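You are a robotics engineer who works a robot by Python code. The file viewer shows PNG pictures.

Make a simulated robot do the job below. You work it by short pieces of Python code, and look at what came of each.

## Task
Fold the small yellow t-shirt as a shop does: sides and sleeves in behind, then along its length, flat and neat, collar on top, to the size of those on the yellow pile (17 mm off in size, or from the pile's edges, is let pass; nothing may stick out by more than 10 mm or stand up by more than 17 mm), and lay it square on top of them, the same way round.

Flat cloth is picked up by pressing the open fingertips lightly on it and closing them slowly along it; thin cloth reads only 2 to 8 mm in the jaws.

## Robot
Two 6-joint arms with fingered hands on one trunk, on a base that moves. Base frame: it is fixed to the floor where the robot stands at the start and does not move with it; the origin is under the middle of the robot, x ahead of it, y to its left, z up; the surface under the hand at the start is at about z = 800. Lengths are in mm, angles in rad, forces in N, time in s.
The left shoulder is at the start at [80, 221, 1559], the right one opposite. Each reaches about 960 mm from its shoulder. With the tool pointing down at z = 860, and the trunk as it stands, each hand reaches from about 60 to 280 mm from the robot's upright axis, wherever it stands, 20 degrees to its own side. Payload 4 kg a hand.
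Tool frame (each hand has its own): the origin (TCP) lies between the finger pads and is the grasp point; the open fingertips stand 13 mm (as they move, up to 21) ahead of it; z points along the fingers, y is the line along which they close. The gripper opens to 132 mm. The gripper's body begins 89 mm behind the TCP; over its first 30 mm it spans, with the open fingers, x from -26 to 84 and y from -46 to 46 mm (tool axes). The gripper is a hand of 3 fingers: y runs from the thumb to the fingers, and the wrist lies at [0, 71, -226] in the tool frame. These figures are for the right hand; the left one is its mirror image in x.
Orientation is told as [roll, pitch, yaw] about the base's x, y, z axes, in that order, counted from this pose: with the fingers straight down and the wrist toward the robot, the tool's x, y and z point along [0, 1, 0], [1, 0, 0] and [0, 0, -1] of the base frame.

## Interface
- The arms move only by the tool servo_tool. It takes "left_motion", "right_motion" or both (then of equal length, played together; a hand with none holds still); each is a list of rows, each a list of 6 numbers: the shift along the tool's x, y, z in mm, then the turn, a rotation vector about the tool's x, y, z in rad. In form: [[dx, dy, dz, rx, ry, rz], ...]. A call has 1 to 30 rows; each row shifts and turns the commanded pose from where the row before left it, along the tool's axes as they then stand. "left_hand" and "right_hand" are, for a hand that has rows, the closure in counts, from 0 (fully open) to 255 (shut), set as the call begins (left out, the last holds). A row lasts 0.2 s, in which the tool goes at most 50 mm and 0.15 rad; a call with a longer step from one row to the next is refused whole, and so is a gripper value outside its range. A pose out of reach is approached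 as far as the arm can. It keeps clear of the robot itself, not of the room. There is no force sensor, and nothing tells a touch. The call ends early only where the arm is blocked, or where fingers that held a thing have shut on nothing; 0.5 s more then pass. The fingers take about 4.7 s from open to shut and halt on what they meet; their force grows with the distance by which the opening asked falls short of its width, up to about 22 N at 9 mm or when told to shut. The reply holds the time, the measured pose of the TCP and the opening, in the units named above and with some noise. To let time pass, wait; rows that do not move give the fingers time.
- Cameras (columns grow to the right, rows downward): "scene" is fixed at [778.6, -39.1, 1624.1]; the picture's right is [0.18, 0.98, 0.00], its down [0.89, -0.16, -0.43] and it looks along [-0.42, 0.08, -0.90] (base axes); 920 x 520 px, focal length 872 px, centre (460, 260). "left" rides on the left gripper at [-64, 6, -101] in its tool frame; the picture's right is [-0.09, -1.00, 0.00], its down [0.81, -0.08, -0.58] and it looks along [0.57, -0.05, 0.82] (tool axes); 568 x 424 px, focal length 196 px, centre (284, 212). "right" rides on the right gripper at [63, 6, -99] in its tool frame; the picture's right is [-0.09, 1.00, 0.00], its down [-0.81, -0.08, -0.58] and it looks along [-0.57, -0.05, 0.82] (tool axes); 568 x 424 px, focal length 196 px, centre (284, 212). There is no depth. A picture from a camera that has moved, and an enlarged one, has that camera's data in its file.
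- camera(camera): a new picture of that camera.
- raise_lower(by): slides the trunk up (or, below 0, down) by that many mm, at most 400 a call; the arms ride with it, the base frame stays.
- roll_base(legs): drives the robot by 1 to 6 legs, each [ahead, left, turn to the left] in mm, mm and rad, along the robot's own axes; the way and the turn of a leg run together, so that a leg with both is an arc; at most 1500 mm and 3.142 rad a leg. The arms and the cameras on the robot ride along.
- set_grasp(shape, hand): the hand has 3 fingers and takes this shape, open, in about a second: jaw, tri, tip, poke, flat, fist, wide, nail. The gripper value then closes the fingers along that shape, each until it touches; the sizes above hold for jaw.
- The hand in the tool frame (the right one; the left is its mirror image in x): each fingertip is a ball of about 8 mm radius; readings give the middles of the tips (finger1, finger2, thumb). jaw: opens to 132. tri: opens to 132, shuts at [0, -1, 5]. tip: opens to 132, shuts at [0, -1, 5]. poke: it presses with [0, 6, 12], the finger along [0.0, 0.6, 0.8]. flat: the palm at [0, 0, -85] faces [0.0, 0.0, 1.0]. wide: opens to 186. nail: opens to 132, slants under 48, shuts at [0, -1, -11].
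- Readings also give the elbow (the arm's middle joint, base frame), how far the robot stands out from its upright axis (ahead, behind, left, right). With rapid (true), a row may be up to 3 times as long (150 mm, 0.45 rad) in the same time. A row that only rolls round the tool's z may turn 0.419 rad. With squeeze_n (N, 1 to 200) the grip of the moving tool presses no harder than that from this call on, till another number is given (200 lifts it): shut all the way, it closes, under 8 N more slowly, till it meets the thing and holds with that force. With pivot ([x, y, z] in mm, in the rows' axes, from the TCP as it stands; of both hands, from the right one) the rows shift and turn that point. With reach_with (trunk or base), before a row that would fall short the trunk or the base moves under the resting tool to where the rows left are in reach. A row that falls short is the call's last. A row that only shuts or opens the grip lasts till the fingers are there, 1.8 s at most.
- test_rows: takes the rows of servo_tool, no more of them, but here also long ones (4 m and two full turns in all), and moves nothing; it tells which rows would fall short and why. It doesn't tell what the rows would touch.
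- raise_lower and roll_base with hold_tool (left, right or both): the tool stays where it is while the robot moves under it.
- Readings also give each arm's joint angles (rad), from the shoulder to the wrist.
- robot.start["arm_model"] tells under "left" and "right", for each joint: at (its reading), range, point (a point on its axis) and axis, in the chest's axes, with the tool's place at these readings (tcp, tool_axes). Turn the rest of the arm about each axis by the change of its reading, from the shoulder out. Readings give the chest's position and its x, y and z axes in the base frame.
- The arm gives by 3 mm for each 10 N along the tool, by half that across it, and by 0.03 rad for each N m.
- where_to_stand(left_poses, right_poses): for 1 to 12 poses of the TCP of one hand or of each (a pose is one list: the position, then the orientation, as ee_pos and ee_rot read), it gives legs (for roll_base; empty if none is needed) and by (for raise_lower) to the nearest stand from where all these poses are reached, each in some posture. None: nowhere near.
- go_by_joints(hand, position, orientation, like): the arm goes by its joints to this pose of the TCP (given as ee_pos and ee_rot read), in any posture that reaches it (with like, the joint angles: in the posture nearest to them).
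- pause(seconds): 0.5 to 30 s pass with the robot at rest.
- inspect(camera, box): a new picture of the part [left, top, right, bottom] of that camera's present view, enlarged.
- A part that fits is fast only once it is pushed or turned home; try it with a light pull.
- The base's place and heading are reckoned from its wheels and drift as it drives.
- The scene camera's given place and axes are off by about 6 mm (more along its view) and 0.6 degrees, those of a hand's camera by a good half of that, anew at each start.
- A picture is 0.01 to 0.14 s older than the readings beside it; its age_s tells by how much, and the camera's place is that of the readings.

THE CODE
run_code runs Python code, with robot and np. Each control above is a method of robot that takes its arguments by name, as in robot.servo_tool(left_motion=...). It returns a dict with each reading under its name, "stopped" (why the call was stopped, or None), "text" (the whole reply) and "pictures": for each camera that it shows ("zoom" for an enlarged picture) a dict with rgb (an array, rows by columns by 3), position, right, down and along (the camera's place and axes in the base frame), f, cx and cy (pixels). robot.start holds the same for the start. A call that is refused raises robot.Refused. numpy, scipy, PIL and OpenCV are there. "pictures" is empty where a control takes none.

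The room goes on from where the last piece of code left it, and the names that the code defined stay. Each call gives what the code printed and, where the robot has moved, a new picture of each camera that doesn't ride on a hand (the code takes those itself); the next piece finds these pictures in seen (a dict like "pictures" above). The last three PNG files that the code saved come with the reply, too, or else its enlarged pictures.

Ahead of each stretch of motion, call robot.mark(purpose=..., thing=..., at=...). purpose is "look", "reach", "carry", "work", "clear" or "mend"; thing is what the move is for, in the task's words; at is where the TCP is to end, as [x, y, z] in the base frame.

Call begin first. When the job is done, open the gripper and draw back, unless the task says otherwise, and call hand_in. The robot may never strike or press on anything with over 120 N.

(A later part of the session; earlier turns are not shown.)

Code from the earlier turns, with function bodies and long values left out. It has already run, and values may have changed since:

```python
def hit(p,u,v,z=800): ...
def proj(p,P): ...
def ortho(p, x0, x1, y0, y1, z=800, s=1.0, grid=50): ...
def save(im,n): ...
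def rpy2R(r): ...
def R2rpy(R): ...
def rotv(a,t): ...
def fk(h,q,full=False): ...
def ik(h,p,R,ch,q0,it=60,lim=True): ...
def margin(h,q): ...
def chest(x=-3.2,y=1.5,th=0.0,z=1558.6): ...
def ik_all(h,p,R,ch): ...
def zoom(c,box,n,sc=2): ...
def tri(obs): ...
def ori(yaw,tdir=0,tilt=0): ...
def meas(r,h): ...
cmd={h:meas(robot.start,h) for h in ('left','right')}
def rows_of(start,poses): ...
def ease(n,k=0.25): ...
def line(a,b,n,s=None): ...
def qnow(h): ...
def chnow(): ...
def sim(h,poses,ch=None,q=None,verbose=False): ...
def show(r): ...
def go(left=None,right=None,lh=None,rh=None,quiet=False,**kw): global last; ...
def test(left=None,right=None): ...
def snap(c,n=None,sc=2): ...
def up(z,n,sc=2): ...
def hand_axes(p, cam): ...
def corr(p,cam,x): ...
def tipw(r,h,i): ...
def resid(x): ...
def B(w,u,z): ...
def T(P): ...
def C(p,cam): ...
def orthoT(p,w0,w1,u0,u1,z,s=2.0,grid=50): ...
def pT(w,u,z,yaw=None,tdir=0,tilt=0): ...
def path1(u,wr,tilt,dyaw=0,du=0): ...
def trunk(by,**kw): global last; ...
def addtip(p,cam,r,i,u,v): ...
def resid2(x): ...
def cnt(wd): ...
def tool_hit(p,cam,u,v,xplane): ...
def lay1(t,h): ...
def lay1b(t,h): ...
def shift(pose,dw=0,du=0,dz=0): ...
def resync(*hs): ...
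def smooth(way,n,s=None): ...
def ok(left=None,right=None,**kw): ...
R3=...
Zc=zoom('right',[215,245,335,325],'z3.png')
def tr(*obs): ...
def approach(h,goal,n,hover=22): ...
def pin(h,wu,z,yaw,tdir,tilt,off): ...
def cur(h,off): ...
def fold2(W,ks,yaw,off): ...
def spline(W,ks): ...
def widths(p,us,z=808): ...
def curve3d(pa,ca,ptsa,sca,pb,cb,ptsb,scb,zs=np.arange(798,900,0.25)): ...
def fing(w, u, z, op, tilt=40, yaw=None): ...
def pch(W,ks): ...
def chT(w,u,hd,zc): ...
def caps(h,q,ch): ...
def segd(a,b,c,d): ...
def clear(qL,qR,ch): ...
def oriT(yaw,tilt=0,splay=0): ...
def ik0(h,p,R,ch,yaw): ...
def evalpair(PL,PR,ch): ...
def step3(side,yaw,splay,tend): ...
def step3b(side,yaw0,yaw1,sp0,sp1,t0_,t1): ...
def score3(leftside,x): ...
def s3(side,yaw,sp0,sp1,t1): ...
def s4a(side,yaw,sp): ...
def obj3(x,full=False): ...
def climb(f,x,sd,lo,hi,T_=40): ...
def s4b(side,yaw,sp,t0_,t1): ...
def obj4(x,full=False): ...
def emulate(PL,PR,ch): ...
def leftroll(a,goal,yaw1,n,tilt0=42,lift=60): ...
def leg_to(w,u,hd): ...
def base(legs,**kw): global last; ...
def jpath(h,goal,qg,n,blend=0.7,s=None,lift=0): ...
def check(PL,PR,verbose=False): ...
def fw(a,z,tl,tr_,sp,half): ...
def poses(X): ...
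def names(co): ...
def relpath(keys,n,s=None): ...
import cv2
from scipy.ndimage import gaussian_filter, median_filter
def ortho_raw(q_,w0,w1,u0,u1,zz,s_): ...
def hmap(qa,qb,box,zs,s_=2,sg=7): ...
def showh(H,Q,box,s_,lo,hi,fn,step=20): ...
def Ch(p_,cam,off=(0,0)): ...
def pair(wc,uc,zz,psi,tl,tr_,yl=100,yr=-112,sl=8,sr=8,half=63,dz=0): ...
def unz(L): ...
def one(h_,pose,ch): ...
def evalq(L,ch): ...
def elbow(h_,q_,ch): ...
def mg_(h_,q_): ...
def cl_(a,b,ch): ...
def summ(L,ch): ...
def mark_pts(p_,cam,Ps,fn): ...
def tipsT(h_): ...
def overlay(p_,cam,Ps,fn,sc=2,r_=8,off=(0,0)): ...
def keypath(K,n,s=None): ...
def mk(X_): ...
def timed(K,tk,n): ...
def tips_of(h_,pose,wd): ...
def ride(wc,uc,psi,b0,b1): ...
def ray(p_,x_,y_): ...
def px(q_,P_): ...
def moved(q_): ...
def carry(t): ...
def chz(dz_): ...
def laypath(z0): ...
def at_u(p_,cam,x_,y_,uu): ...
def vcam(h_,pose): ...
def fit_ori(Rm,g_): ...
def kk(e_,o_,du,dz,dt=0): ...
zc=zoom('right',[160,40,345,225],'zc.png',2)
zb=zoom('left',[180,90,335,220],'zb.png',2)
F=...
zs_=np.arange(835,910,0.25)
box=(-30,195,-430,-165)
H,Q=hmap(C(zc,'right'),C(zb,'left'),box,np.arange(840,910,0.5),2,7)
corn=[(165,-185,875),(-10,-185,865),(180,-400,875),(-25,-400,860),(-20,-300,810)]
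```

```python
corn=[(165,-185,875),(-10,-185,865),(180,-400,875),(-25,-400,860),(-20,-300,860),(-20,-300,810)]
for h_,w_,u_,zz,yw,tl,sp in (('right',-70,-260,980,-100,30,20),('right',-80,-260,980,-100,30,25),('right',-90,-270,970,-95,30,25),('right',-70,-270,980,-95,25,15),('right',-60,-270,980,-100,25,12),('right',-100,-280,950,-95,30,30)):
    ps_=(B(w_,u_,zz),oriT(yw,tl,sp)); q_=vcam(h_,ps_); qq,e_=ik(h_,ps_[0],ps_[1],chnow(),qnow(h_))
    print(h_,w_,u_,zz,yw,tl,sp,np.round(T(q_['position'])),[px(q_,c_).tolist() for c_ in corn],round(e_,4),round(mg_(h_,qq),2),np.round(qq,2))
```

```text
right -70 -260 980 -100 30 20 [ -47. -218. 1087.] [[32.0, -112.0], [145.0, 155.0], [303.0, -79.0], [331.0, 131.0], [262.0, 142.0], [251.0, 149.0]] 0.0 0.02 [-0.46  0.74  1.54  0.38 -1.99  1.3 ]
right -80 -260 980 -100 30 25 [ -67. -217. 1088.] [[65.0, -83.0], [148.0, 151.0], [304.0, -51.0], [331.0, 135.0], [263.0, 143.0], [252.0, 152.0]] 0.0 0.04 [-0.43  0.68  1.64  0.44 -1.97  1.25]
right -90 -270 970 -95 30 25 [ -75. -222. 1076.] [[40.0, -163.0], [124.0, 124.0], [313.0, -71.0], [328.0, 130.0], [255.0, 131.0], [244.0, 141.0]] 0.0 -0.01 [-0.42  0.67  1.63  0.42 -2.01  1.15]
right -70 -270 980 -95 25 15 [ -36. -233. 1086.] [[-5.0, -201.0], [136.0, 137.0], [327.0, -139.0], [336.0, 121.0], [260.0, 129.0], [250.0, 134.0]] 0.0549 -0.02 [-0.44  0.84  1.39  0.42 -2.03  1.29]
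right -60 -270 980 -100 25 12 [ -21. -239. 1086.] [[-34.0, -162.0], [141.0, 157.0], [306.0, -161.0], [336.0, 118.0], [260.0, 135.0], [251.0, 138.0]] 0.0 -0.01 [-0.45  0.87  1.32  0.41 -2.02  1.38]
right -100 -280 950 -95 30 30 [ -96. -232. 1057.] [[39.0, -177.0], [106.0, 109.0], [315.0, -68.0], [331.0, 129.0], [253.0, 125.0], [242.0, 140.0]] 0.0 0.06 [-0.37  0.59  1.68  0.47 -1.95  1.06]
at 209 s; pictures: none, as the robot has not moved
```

```python
out=[]
for w_ in (-60,-80,-100):
 for u_ in (-250,-280):
  for zz in (950,980):
   for yw in (-98,-106):
    for tl in (35,45):
     for sp in (26,32,38):
      ps_=(B(w_,u_,zz),oriT(yw,tl,sp)); q_=vcam('right',ps_); P_=np.array([px(q_,c_) for c_ in corn])
      if P_[[1,3,4,5],1].max()>168 or P_[1,0]<20: continue
      qq,e_=ik('right',ps_[0],ps_[1],chnow(),qnow('right'))
      if e_<0.002 and mg_('right',qq)>0.15: out.append((P_[[0,2],1].min(),w_,u_,zz,yw,tl,sp,np.round(T(q_['position'])).tolist(),P_.tolist(),round(mg_('right',qq),2)))
for o in sorted(out,key=lambda t:-t[0])[:8]: print(o)
```

```text
(np.float64(-34.0), -100, -250, 950, -106, 35, 38, [-115.0, -203.0, 1057.0], [[112.0, -34.0], [158.0, 145.0], [304.0, -4.0], [344.0, 140.0], [275.0, 144.0], [264.0, 162.0]], 0.26)
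(np.float64(-42.0), -100, -280, 950, -106, 35, 38, [-115.0, -233.0, 1057.0], [[69.0, -42.0], [117.0, 149.0], [284.0, -8.0], [326.0, 142.0], [250.0, 147.0], [243.0, 165.0]], 0.26)
(np.float64(-54.0), -80, -250, 950, -106, 35, 32, [-83.0, -203.0, 1058.0], [[82.0, -54.0], [155.0, 160.0], [303.0, -24.0], [345.0, 141.0], [276.0, 150.0], [263.0, 165.0]], 0.23)
(np.float64(-54.0), -100, -250, 980, -106, 45, 32, [-103.0, -185.0, 1078.0], [[59.0, -54.0], [128.0, 149.0], [269.0, 5.0], [306.0, 146.0], [245.0, 149.0], [233.0, 164.0]], 0.18)
(np.float64(-57.0), -100, -250, 950, -106, 45, 38, [-115.0, -186.0, 1047.0], [[88.0, -57.0], [135.0, 139.0], [287.0, 14.0], [323.0, 150.0], [260.0, 149.0], [245.0, 167.0]], 0.31)
(np.float64(-70.0), -100, -250, 950, -98, 35, 38, [-112.0, -196.0, 1053.0], [[125.0, -70.0], [154.0, 126.0], [319.0, 2.0], [341.0, 148.0], [275.0, 143.0], [260.0, 159.0]], 0.18)
(np.float64(-73.0), -100, -280, 980, -106, 45, 32, [-103.0, -215.0, 1078.0], [[3.0, -73.0], [83.0, 153.0], [250.0, -1.0], [290.0, 148.0], [222.0, 152.0], [212.0, 167.0]], 0.19)
(np.float64(-74.0), -80, -250, 980, -106, 45, 26, [-70.0, -185.0, 1078.0], [[21.0, -74.0], [126.0, 166.0], [264.0, -13.0], [305.0, 145.0], [245.0, 154.0], [232.0, 166.0]], 0.17)
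at 209 s; pictures: none, as the robot has not moved
```

```python
aR=T(cmd['right'][0])
K=[[*aR,-110,35,8],[-15,-222,1012,-108,35,22],[-85,-250,955,-106,35,35]]
PR=mk(keypath(K,11)); PL=[cmd['left']]*11
check(PL,PR,True)
Zr1=zc; Zl1=zb
if ok(None,PR):
    robot.mark(purpose='look',thing='near edge of the folded t-shirt on the yellow pile',at=[float(x) for x in PR[-1][0]])
    r=go(None,PR)
    pr=snap('right','r.png')
    zc=zoom('right',[110,0,380,200],'zc.png',2)
```

```text
clear [50, 63, 83, 106, 130, 154, 178, 201, 218, 230, 236] margin 0.17 step 0.16 bad []
left pos [ 850.8 -392.8 1039.7] err [-0.35  0.19 -0.3 ] rot err [-0.002, 0.001, -0.002] w 22.4 q [ 0.43  0.74  1.46  1.11 -1.29  2.49]
right pos [ 603.1 -523.7  955.9] err [-0.32  0.23  0.9 ] rot err [-0.0, 0.002, -0.001] w 22.4 q [-0.43  0.5   1.79  0.47 -1.76  1.17]
t 211.1 stopped None chest [62.3, -148.8, 1252.7] base [59.2, -143.9, -0.711]
at 211 s; pictures: scene, r.png, zc.png
```

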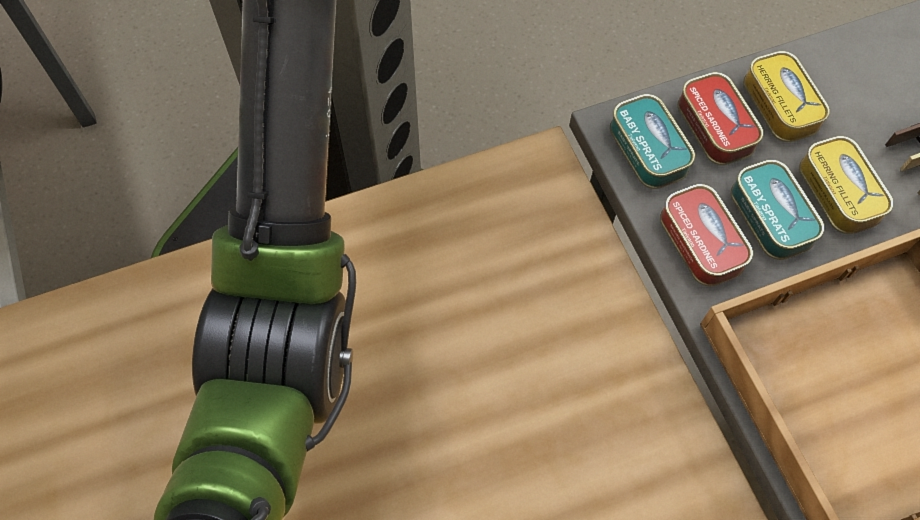

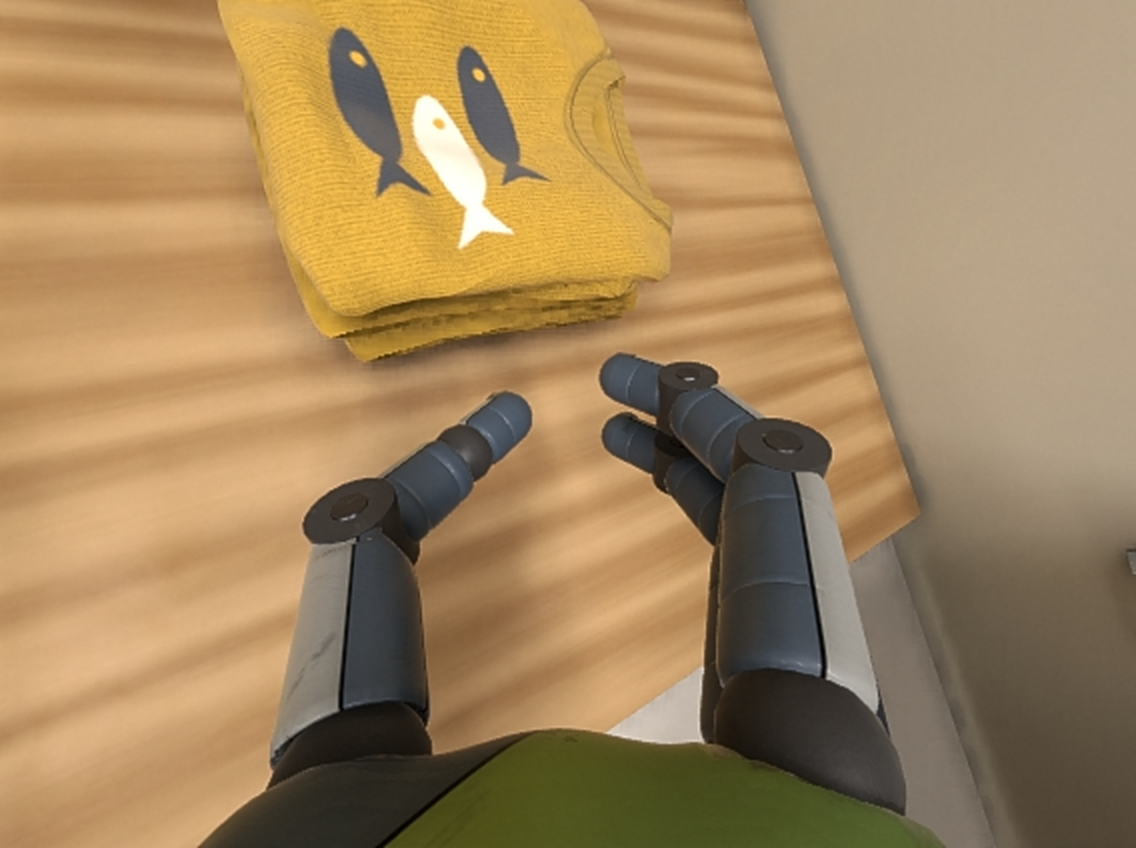

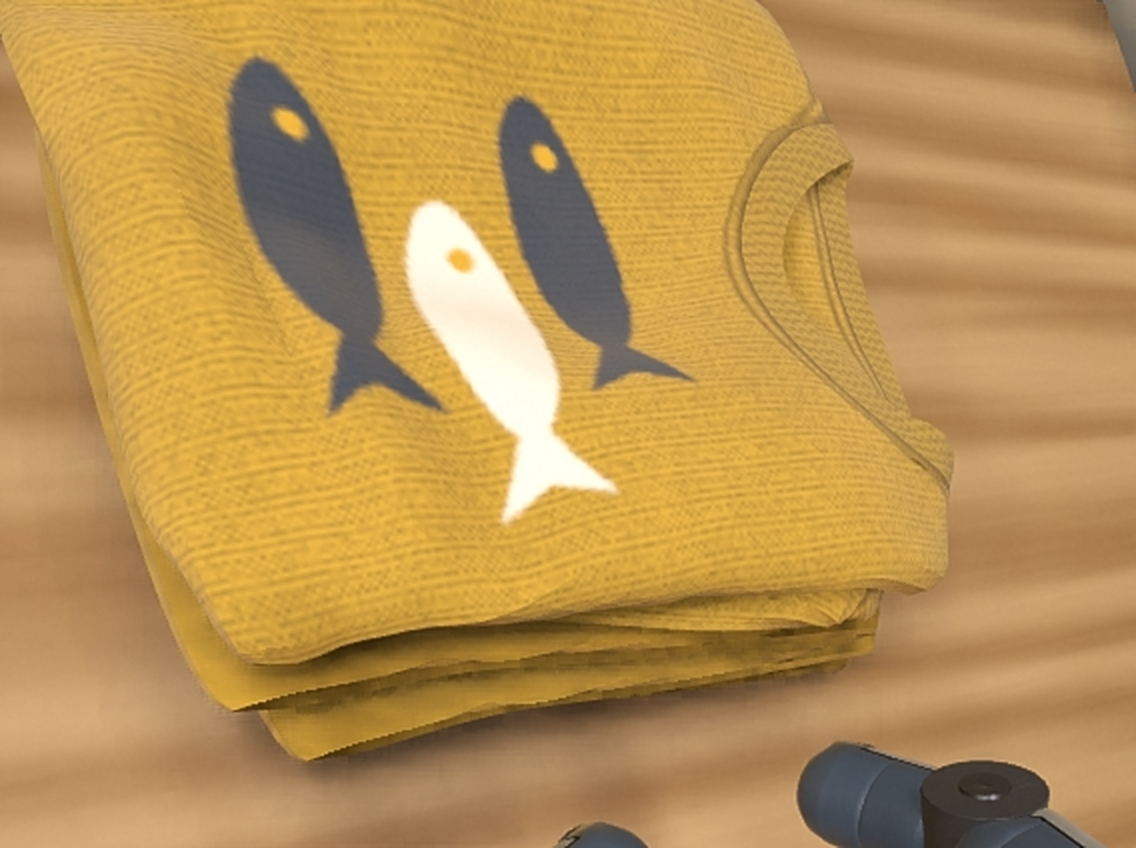

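```python
Zr2=zc
F=[('eye1',(609,355),(544,157)),('head1',(590,313),(519,96)),('eye3',(452,453),(290,123)),('head3',(418,410),(255,57)),('eyeW',(573,486),(460,260)),('tail1a',(697,581),(593,391)),('tail1b',(755,537),(696,381)),('tail3a',(552,688),(328,416)),('tail3b',(607,638),(446,412)),('tailWa',(656,697),(502,525)),('tailWb',(726,654),(621,493)),
('tip near',(927,455),(954,452)),('seam near',(925,497),(948,490)),('tip far',(824,158),(853,164)),('seam far',(803,143),(826,119))]
for nm,a_,b_ in F: print(nm,*tr((Zr1,'right',*a_),(Zr2,'right',*b_)))
print('near edge');curve3d(Zr1,'right',[(927,570),(910,600),(880,625),(785,675),(700,730),(634,769)],2,Zr2,'right',[(947,560),(935,585),(890,590),(800,586),(700,596),(600,612),(500,620),(420,630),(330,650),(260,665)],2,zs_)
for nm,x_,y_ in (('fold near corner',255,665),('hem near',838,626),('hem near mid',720,631),('pile top fold corner',235,711),('pile top shoulder',878,620),('near edge',420,630),('near edge',700,596),('near edge',900,592)):
    print(nm,[np.round(T(hit(C(Zr2,'right'),x_/2,y_/2,zz))).tolist() for zz in (850,860,870,880)])
box=(-30,195,-430,-165)
H,Q=hmap(C(Zr1,'right'),C(Zr2,'right'),box,np.arange(845,910,0.33),3,9)
showh(H,Q,box,3,855,900,'h.png',15)
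```

```text
eye1 [ 115.5 -292.4  879.3] [0.2 0.2]
head1 [ 127.9 -289.5  883.7] [0.6 0.6]
eye3 [ 110.7 -230.3  886.4] [0.4 0.4]
head3 [ 124.3 -227.1  888.3] [0.1 0.1]
eyeW [  86.4 -262.2  877.9] [0.3 0.3]
tail1a [  42.1 -281.5  889.8] [0. 0.]
tail1b [  44.3 -309.6  889.2] [0.9 0.9]
tail3a [  37.5 -219.9  890.4] [0.1 0.1]
tail3b [  40.8 -245.7  885.7] [0.3 0.3]
tailWa [  13.9 -251.7  883.1] [0.1 0.1]
tailWb [  15.3 -279.9  890.1] [0.5 0.5]
tip near [  32.  -406.   870.3] [0.6 0.6]
seam near [  18.4 -396.8  872.1] [0.6 0.6]
tip far [ 142.2 -411.8  861.6] [0.1 0.1]
seam far [ 147.9 -398.   870.3] [0.1 0.1]
near edge
[  -7.6 -384.7  872.5] 0.1
[ -12.8 -369.1  876. ] 0.0
[ -12.7 -348.9  880. ] 0.1
[  -7.9 -302.7  878.8] 0.1
[  -7.4 -262.8  877.5] 0.2
[  -6.  -234.4  876.2] 0.2
fold near corner [[2.0, -191.0, 850.0], [-2.0, -191.0, 860.0], [-6.0, -192.0, 870.0], [-10.0, -192.0, 880.0]]
hem near [[-11.0, -358.0, 850.0], [-15.0, -351.0, 860.0], [-19.0, -343.0, 870.0], [-22.0, -336.0, 880.0]]
hem near mid [[-7.0, -316.0, 850.0], [-11.0, -311.0, 860.0], [-15.0, -306.0, 870.0], [-18.0, -300.0, 880.0]]
pile top fold corner [[-8.0, -184.0, 850.0], [-12.0, -185.0, 860.0], [-16.0, -185.0, 870.0], [-19.0, -186.0, 880.0]]
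pile top shoulder [[-12.0, -373.0, 850.0], [-15.0, -366.0, 860.0], [-19.0, -358.0, 870.0], [-22.0, -350.0, 880.0]]
near edge [[6.0, -231.0, 850.0], [1.0, -230.0, 860.0], [-3.0, -228.0, 870.0], [-7.0, -227.0, 880.0]]
near edge [[5.0, -313.0, 850.0], [0.0, -308.0, 860.0], [-4.0, -303.0, 870.0], [-8.0, -298.0, 880.0]]
near edge [[-3.0, -386.0, 850.0], [-7.0, -377.0, 860.0], [-11.0, -369.0, 870.0], [-15.0, -361.0, 880.0]]
at 211 s; pictures: h.png
```

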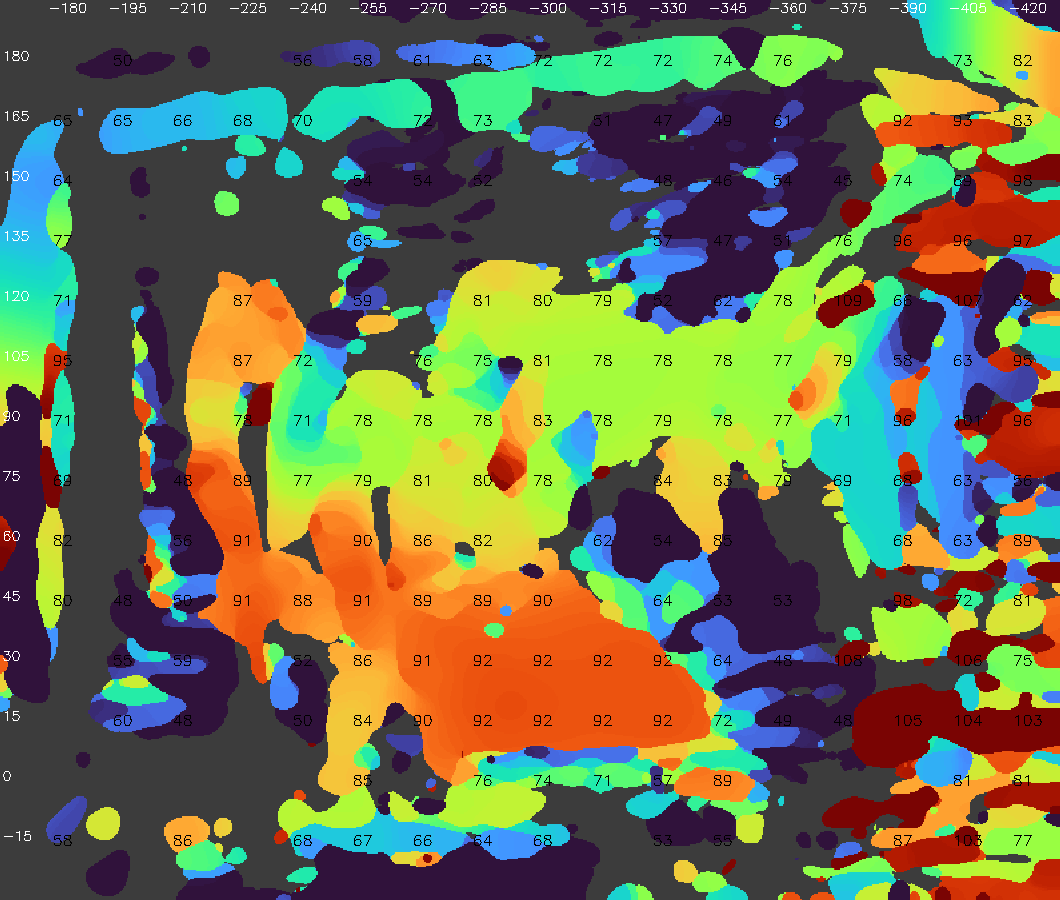

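```python
from scipy.interpolate import RBFInterpolator
def ortho_surf(q_,WW,UU,ZZ):
    o_=B(0,0,0); e1=B(1,0,0)-o_; e2=B(0,1,0)-o_
    Pp=o_+WW[...,None]*e1+UU[...,None]*e2; Pp[...,2]=ZZ
    dd=Pp-np.array(q_['position']); al=dd@np.array(q_['along'])
    x_=q_['cx']+q_['f']*(dd@np.array(q_['right']))/al-0.5; y_=q_['cy']+q_['f']*(dd@np.array(q_['down']))/al-0.5
    return cv2.remap(q_['rgb'].astype(np.float32)[...,:2].mean(2),x_.astype(np.float32),y_.astype(np.float32),cv2.INTER_CUBIC,borderValue=0)
s3_=3; box=(-20,185,-415,-175)
UU,WW=np.meshgrid(np.arange(box[3],box[2],-1/s3_),np.arange(box[1],box[0],-1/s3_))
SP=np.array([[115.5,-292.4,879.3],[127.9,-289.5,883],[110.7,-230.3,886.4],[124.3,-227.1,888],[86.4,-262.2,877.9],[42.1,-281.5,889.8],[44.3,-309.6,889.2],[37.5,-219.9,890.4],[40.8,-245.7,885.7],[13.9,-251.7,883.1],[15.3,-279.9,890.1],[32,-406,870.3],[18.4,-396.8,872.1],[147.9,-398,870.3],[105,-330,878],[90,-350,877.5],[20,-315,892],[20,-335,891.5],[141.6,-385.9,874],[131.8,-367.4,879],[116,-352,879.5],[90,-375,871],[140,-200,885],[160,-240,881],[175,-370,875],[-7,-300,880],[-7,-260,878],[-11,-350,880],[0,-195,880],[100,-186,880],[40,-186,882],[90,-205,888],[40,-205,892],[85,-235,878]])
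Z0=RBFInterpolator(SP[:,:2],SP[:,2],kernel='thin_plate_spline',smoothing=5)(np.c_[WW.ravel(),UU.ravel()]).reshape(WW.shape)
qa,qb=C(Zr1,'right'),C(Zr2,'right')
def hp(A_): return np.clip(gaussian_filter(A_,1.0)-gaussian_filter(A_,4),-6,6)
Zc_=Z0.copy()
for it,(rng_,sg) in enumerate(((7,10),(4,9),(3,8),(2,7))):
    ds=np.arange(-rng_,rng_+0.01,0.33); sc_=[]
    for d_ in ds:
        A_=hp(ortho_surf(qa,WW,UU,Zc_+d_)); B_=hp(ortho_surf(qb,WW,UU,Zc_+d_))
        sc_.append(gaussian_filter(A_*B_,sg)/np.sqrt(gaussian_filter(A_*A_,sg)*gaussian_filter(B_*B_,sg)+1e-3))
    sc_=np.array(sc_); Q=sc_.max(0); dZ=ds[sc_.argmax(0)]
    wt=np.clip(Q-0.25,0,1)**2+1e-4
    Zc_=Zc_+gaussian_filter(dZ*wt,12)/(gaussian_filter(wt,12)+0.003)
    print(it,float(Q.mean()),float((Q>0.4).mean()))
showh(Zc_,Q,box,3,860,900,'h.png',12)
good=Q>0.4; print('max',Zc_[good].max(),np.percentile(Zc_[good],[5,50,95,99]))
save(cv2.resize(Zc['rgb'],None,fx=2,fy=2),'o1.png')
save(cv2.resize(R3['rgb'],None,fx=2,fy=2),'o2.png')
```

```text
0 0.4254704415798187 0.4996093044263776
1 0.4509555697441101 0.5317682926829268
2 0.4713764190673828 0.5529245709123758
3 0.4805765450000763 0.5634056007226739
max 895.107436306041 [864.54 881.02 891.4  891.92]
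at 211 s; pictures: h.png, o1.png, o2.png
```

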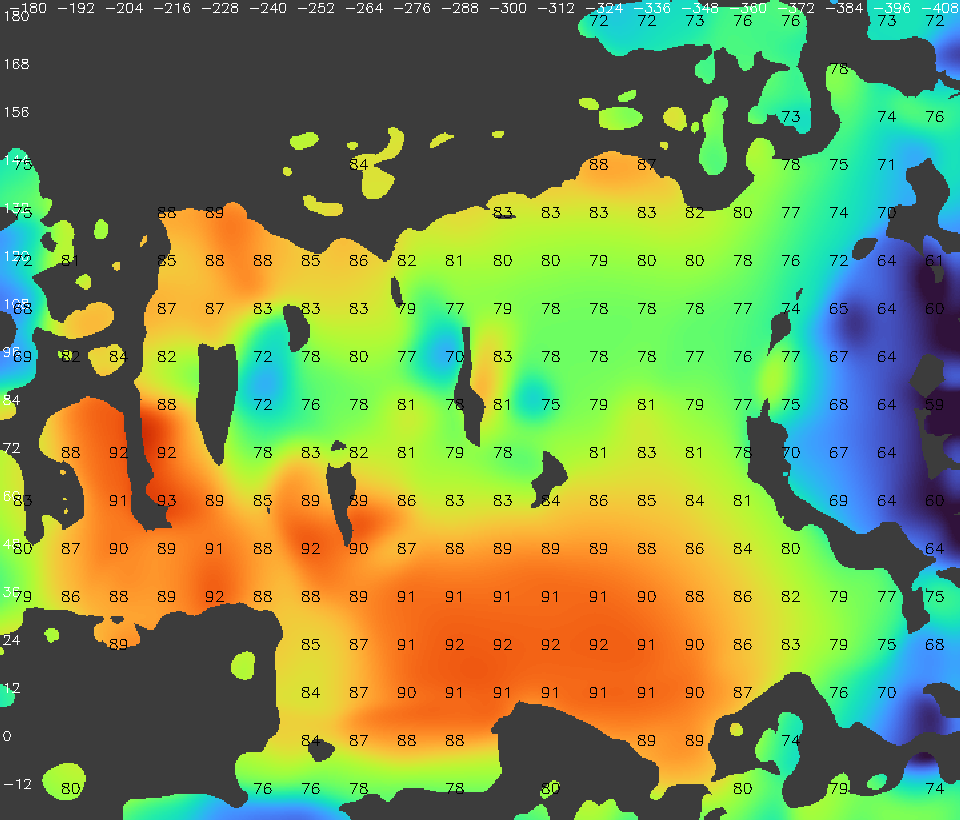

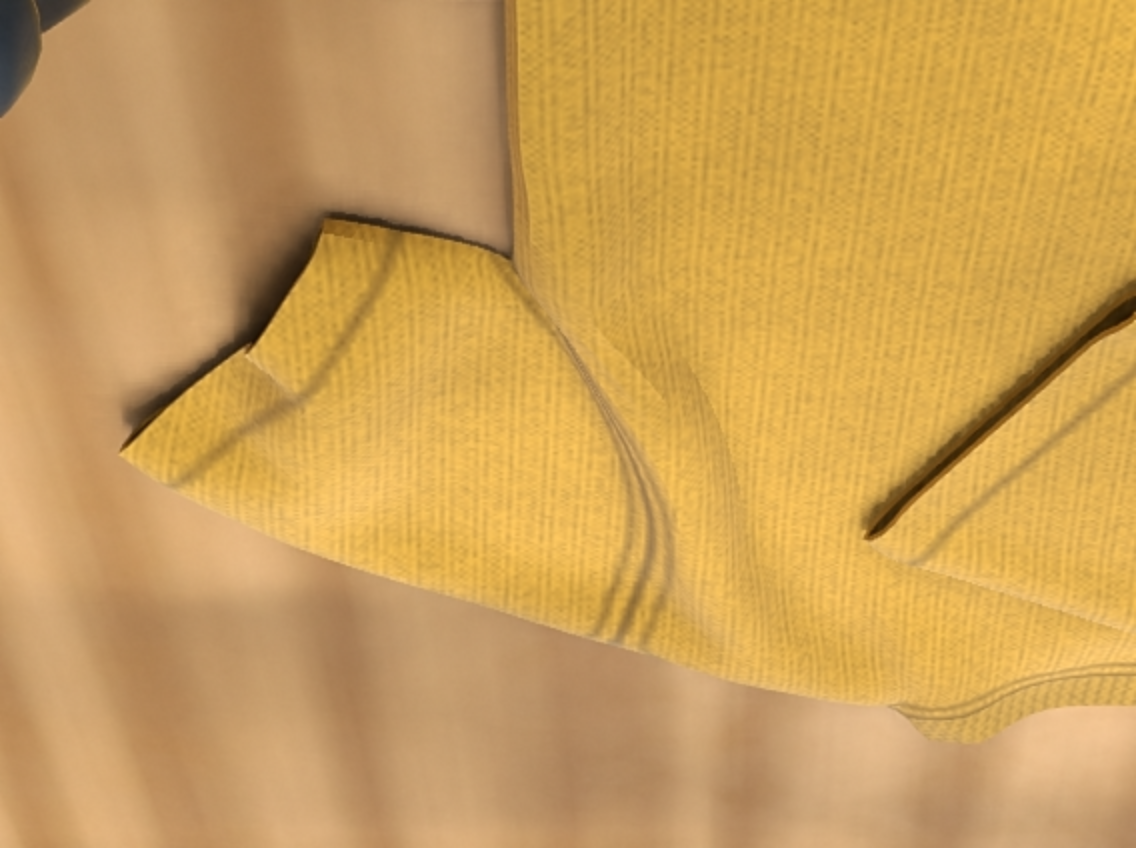

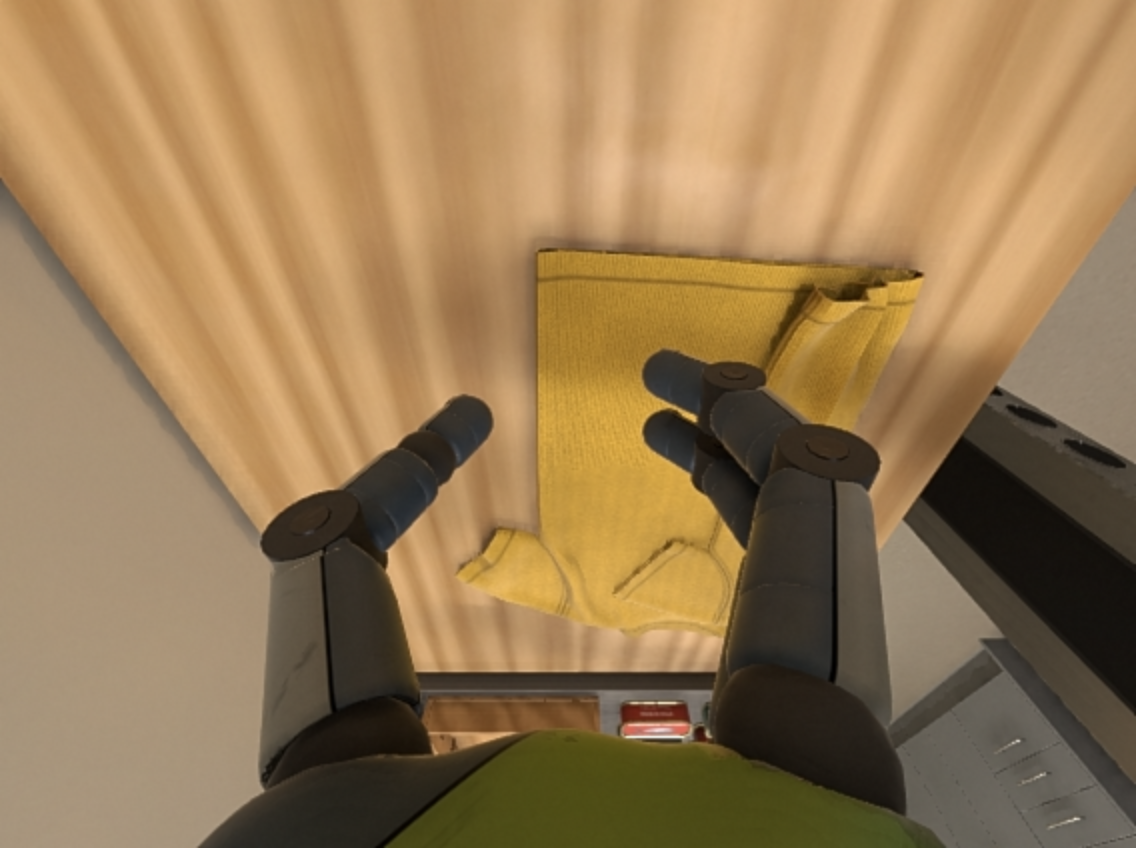

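```python
gR=(B(-45,-115,1015),oriT(-108,42,22)); gL=(B(150,-70,1055),oriT(100,42,-5))
PL=line(cmd['left'],gL,14); PR=line(cmd['right'],gR,14)
check(PL,PR,True); print(summ(list(zip(PL,PR)),chnow()))
if ok(PL,PR):
    robot.mark(purpose='clear',thing='folded t-shirt on the yellow pile: open the hands and draw back',at=[float(x) for x in gR[0]])
    r=go(PL,PR,lh=0,rh=0)
    pl=snap('left','l.png'); pr=snap('right','r.png')
```

```text
clear [233, 228, 221, 212, 203, 194, 186, 177, 166, 156, 146, 138, 132, 129] margin 0.1 step 0.04 bad []
{'eL': 1.45, 'eR': 1.71, 'mg': 0.1, 'cl': 129, 'ez': 940}
left pos [ 802.6 -304.8 1055.2] err [-0.24  0.36  0.2 ] rot err [0.004, 0.002, 0.001] w 131.6 q [ 0.57  0.6   1.76  1.2  -1.43  2.59]
right pos [ 618.2 -383.5 1015.8] err [-0.69  0.48  0.8 ] rot err [-0.002, 0.001, 0.002] w 131.7 q [-0.81  0.68  1.72  0.07 -1.91  1.51]
t 214.2 stopped None chest [62.6, -147.6, 1252.7] base [59.2, -143.9, -0.711]
at 214 s; pictures: scene, l.png, r.png
```

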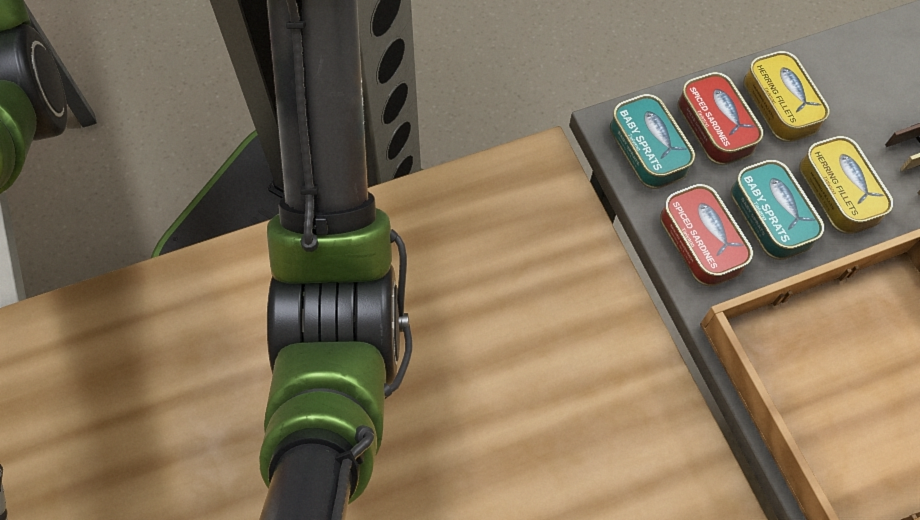

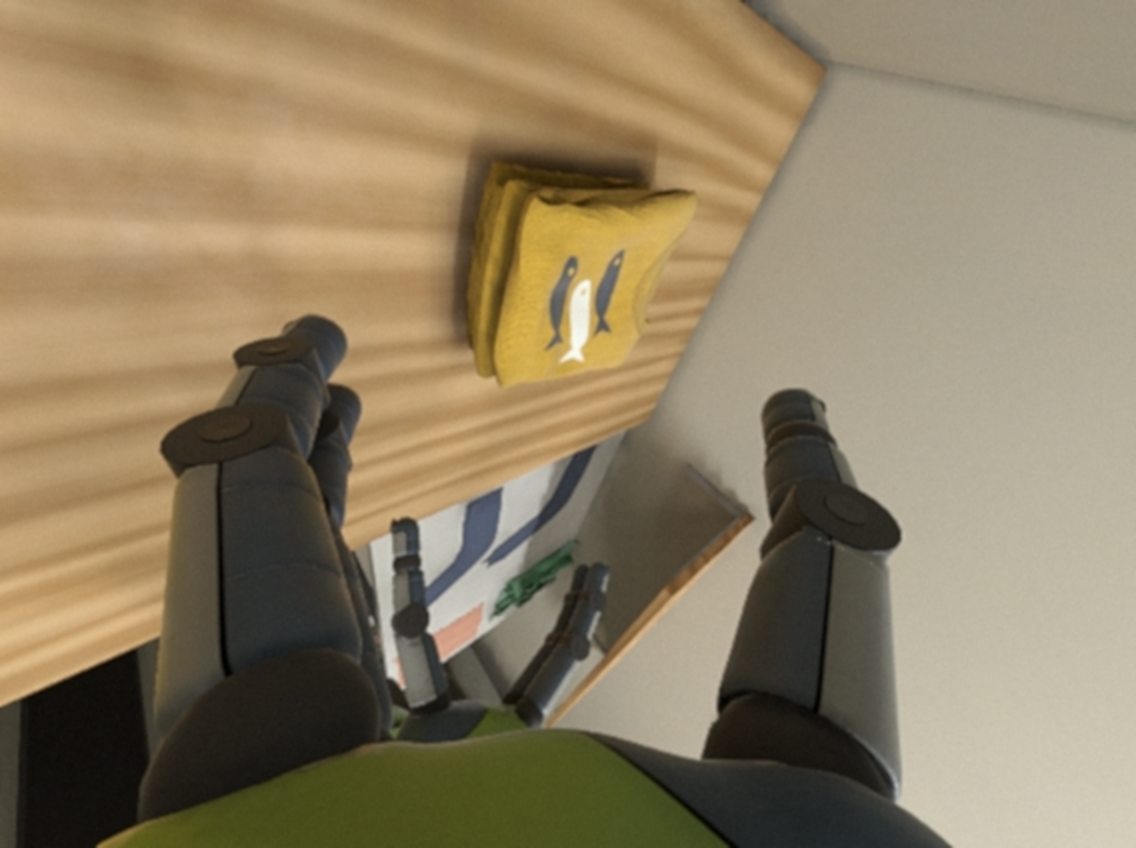

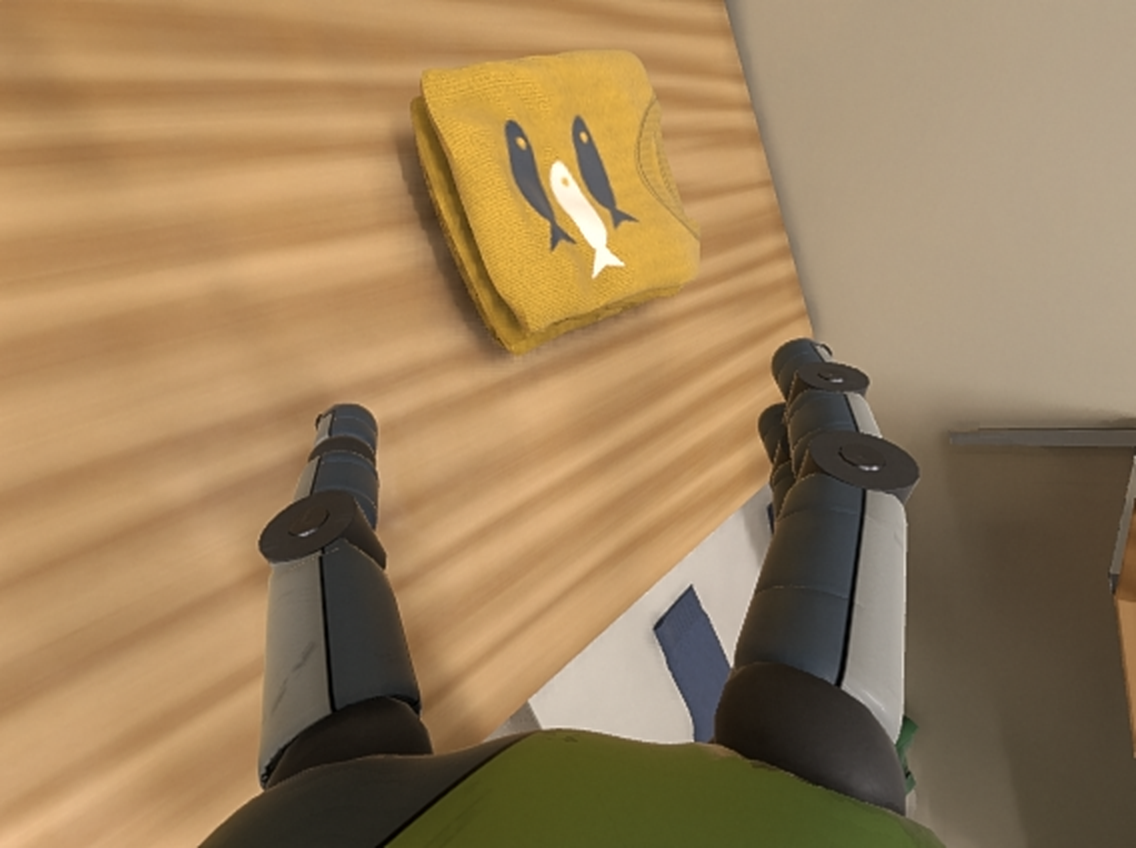

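```python
Zr3=zoom('right',[195,15,360,185],'zc.png',2)
Zl3=zoom('left',[225,70,355,200],'zb.png',2)
box=(-20,185,-415,-175)
prs=[(C(Zr2,'right'),C(Zr3,'right')),(C(Zr1,'right'),C(Zr3,'right')),(C(Zr1,'right'),C(Zr2,'right'))]
Zd_=np.clip(gaussian_filter(Zc_,8),860,895)
for it,(rng_,sg) in enumerate(((9,10),(5,9),(3,8),(2,7))):
    ds=np.arange(-rng_,rng_+0.01,0.4); sc_=[]
    for d_ in ds:
        I_=[hp(ortho_surf(C(z_,'right'),WW,UU,Zd_+d_)) for z_ in (Zr1,Zr2,Zr3)]
        V_=[gaussian_filter(a*a,sg) for a in I_]
        n_=np.array([gaussian_filter(I_[i]*I_[j],sg)/np.sqrt(V_[i]*V_[j]+1e-3) for i,j in ((0,1),(0,2),(1,2))])
        sc_.append(0.5*n_.mean(0)+0.5*n_.max(0))
    sc_=np.array(sc_); Q=sc_.max(0); dZ=ds[sc_.argmax(0)]
    wt=np.clip(Q-0.25,0,1)**2+1e-4
    Zd_=Zd_+gaussian_filter(dZ*wt,12)/(gaussian_filter(wt,12)+0.003)
showh(Zd_,Q,box,3,860,900,'h.png',12)
good=Q>0.45; print(float(good.mean()),'max',Zd_[good].max(),np.percentile(Zd_[good],[5,50,95,99]))
```

```text
0.6502822944896116 max 893.6495608479903 [869.09 883.48 891.59 892.37]
at 214 s; pictures: zc.png, zb.png, h.png
```

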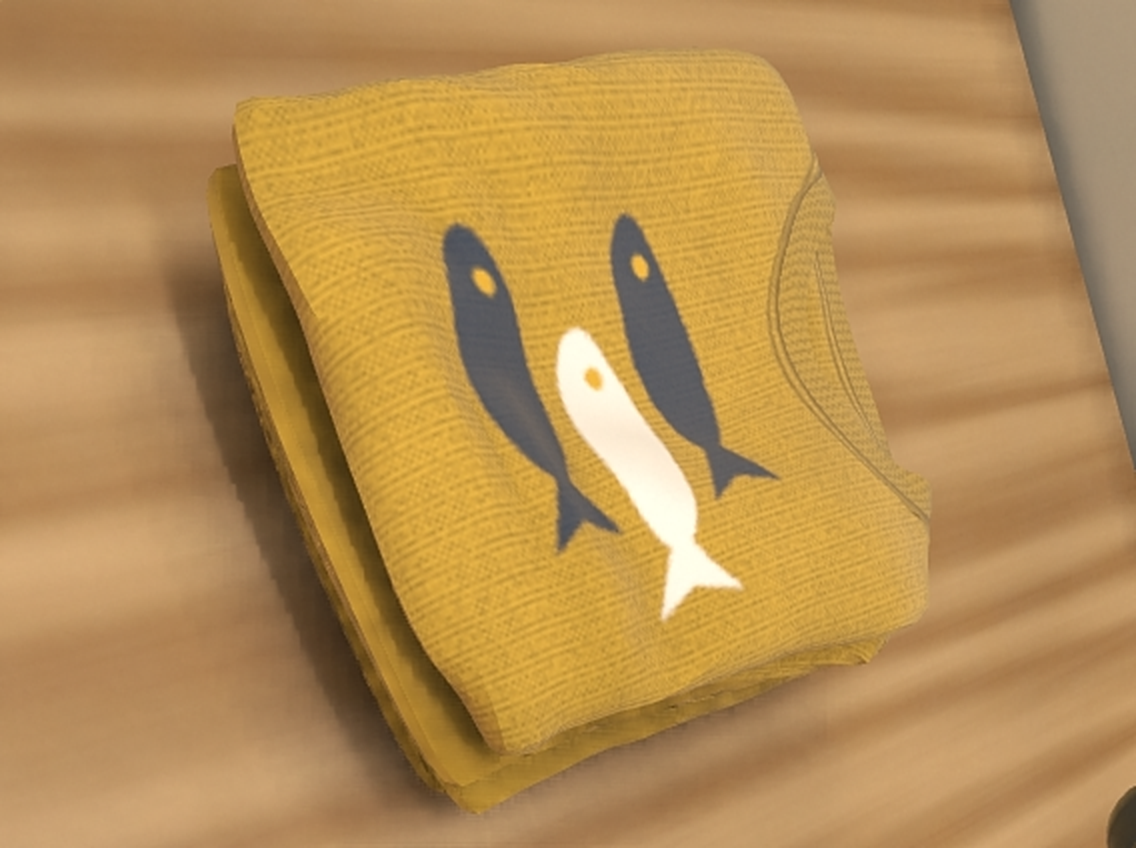

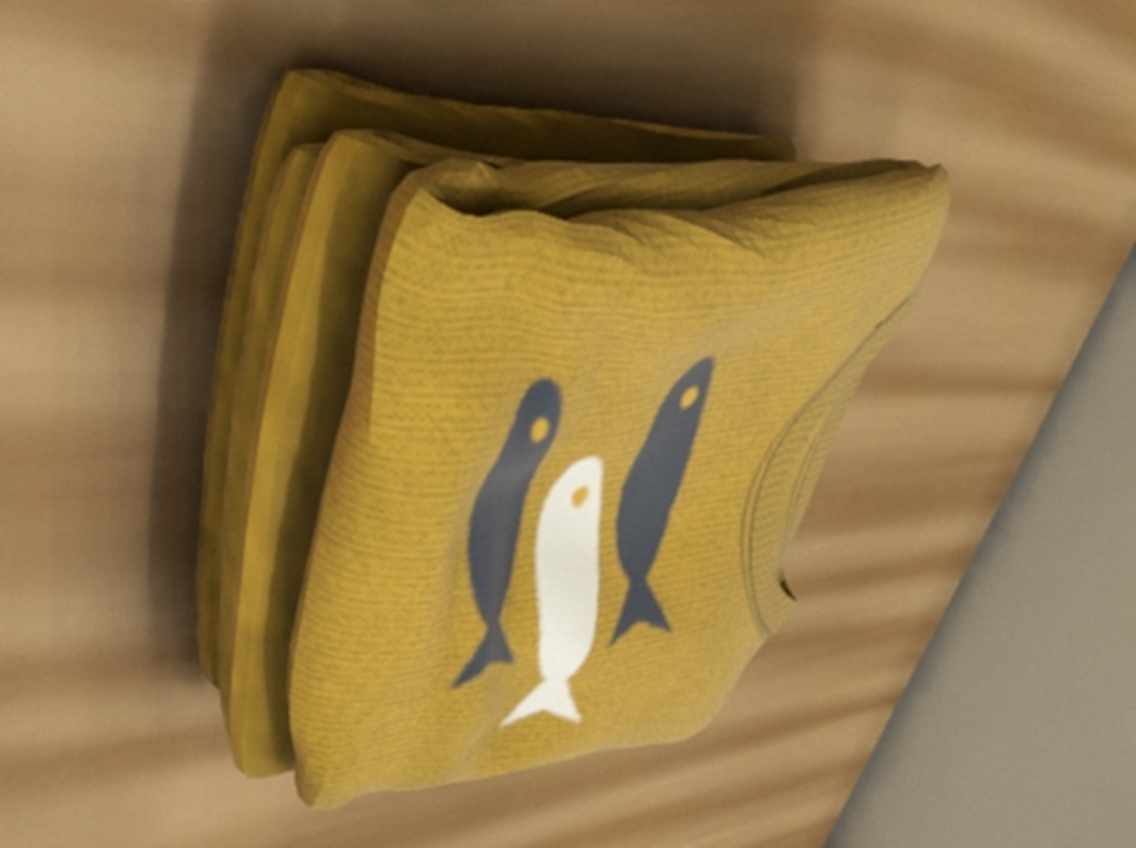

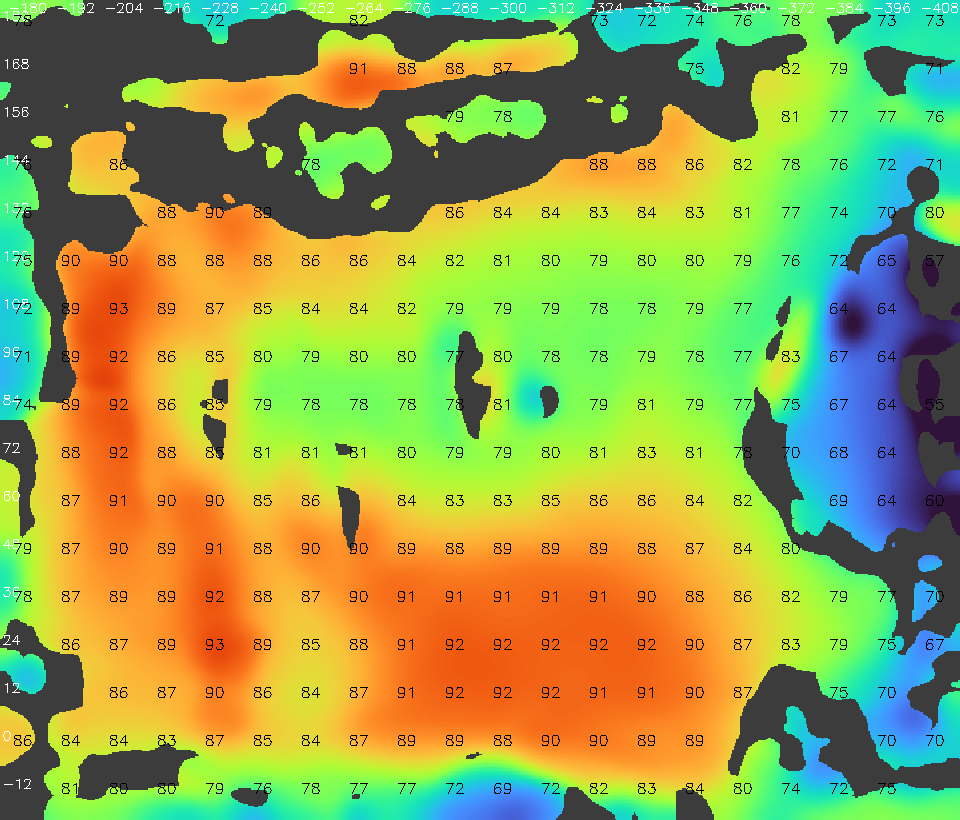

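```python
for nm,a_,b_ in (('pile far corner',(218,170),(345,131)),('pile near corner',(458,787),(252,777)),('bottom near corner',(474,813),(215,688)),('our far corner',(240,103),(420,180)),('our near corner',(505,753),(310,805)),('our far shoulder',(757,53),(942,167)),('tip near',(931,482),(797,600))):
    print(nm,*tr((Zr3,'right',*a_),(Zl3,'left',*b_)))
zs_=np.arange(800,900,0.25)
print('pile fold');curve3d(Zr3,'right',[(209,200),(240,320),(290,460),(350,600),(410,725)],2,Zl3,'left',[(325,140),(300,230),(265,340),(240,450),(225,570),(220,690),(235,765)],2,zs_)
print('our fold');curve3d(Zr3,'right',[(233,140),(250,220),(300,330),(335,440),(385,560),(430,660)],2,Zl3,'left',[(400,180),(370,260),(352,370),(322,470),(300,590),(288,680),(297,770)],2,zs_)
```

```text
pile far corner [ 163.1 -185.8  850.7] [1.2 1.2]
pile near corner [  -9.7 -183.   854.9] [1.1 1.1]
bottom near corner [ -18.1 -208.   798. ] [2.5 2.5]
our far corner [ 161.5 -187.1  876.1] [0.2 0.2]
our near corner [  -6.6 -190.   876.1] [0.7 0.7]
our far shoulder [ 182.  -379.3  874. ] [0.2 0.2]
tip near [  34.9 -404.9  873.2] [0.2 0.2]
pile fold
[ 159.6 -183.6  845.8] 1.2
[ 130.2 -179.8  842.8] 0.2
[  96.5 -182.3  831.8] 0.0
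[  56.9 -187.1  822.2] 0.1
[  15.6 -190.6  820.2] 0.1
our fold
[ 155.9 -183.7  872.2] 0.2
[ 134.6 -177.7  876.2] 0.1
[ 112.3 -183.   868.5] 0.2
[  85.  -181.1  867.2] 0.1
[  53.2 -182.2  865.8] 0.0
[  26.  -187.   858.8] 2.2
at 214 s; pictures: none, as the robot has not moved
```

Request:
hand_in()

```text
Handed in.
```

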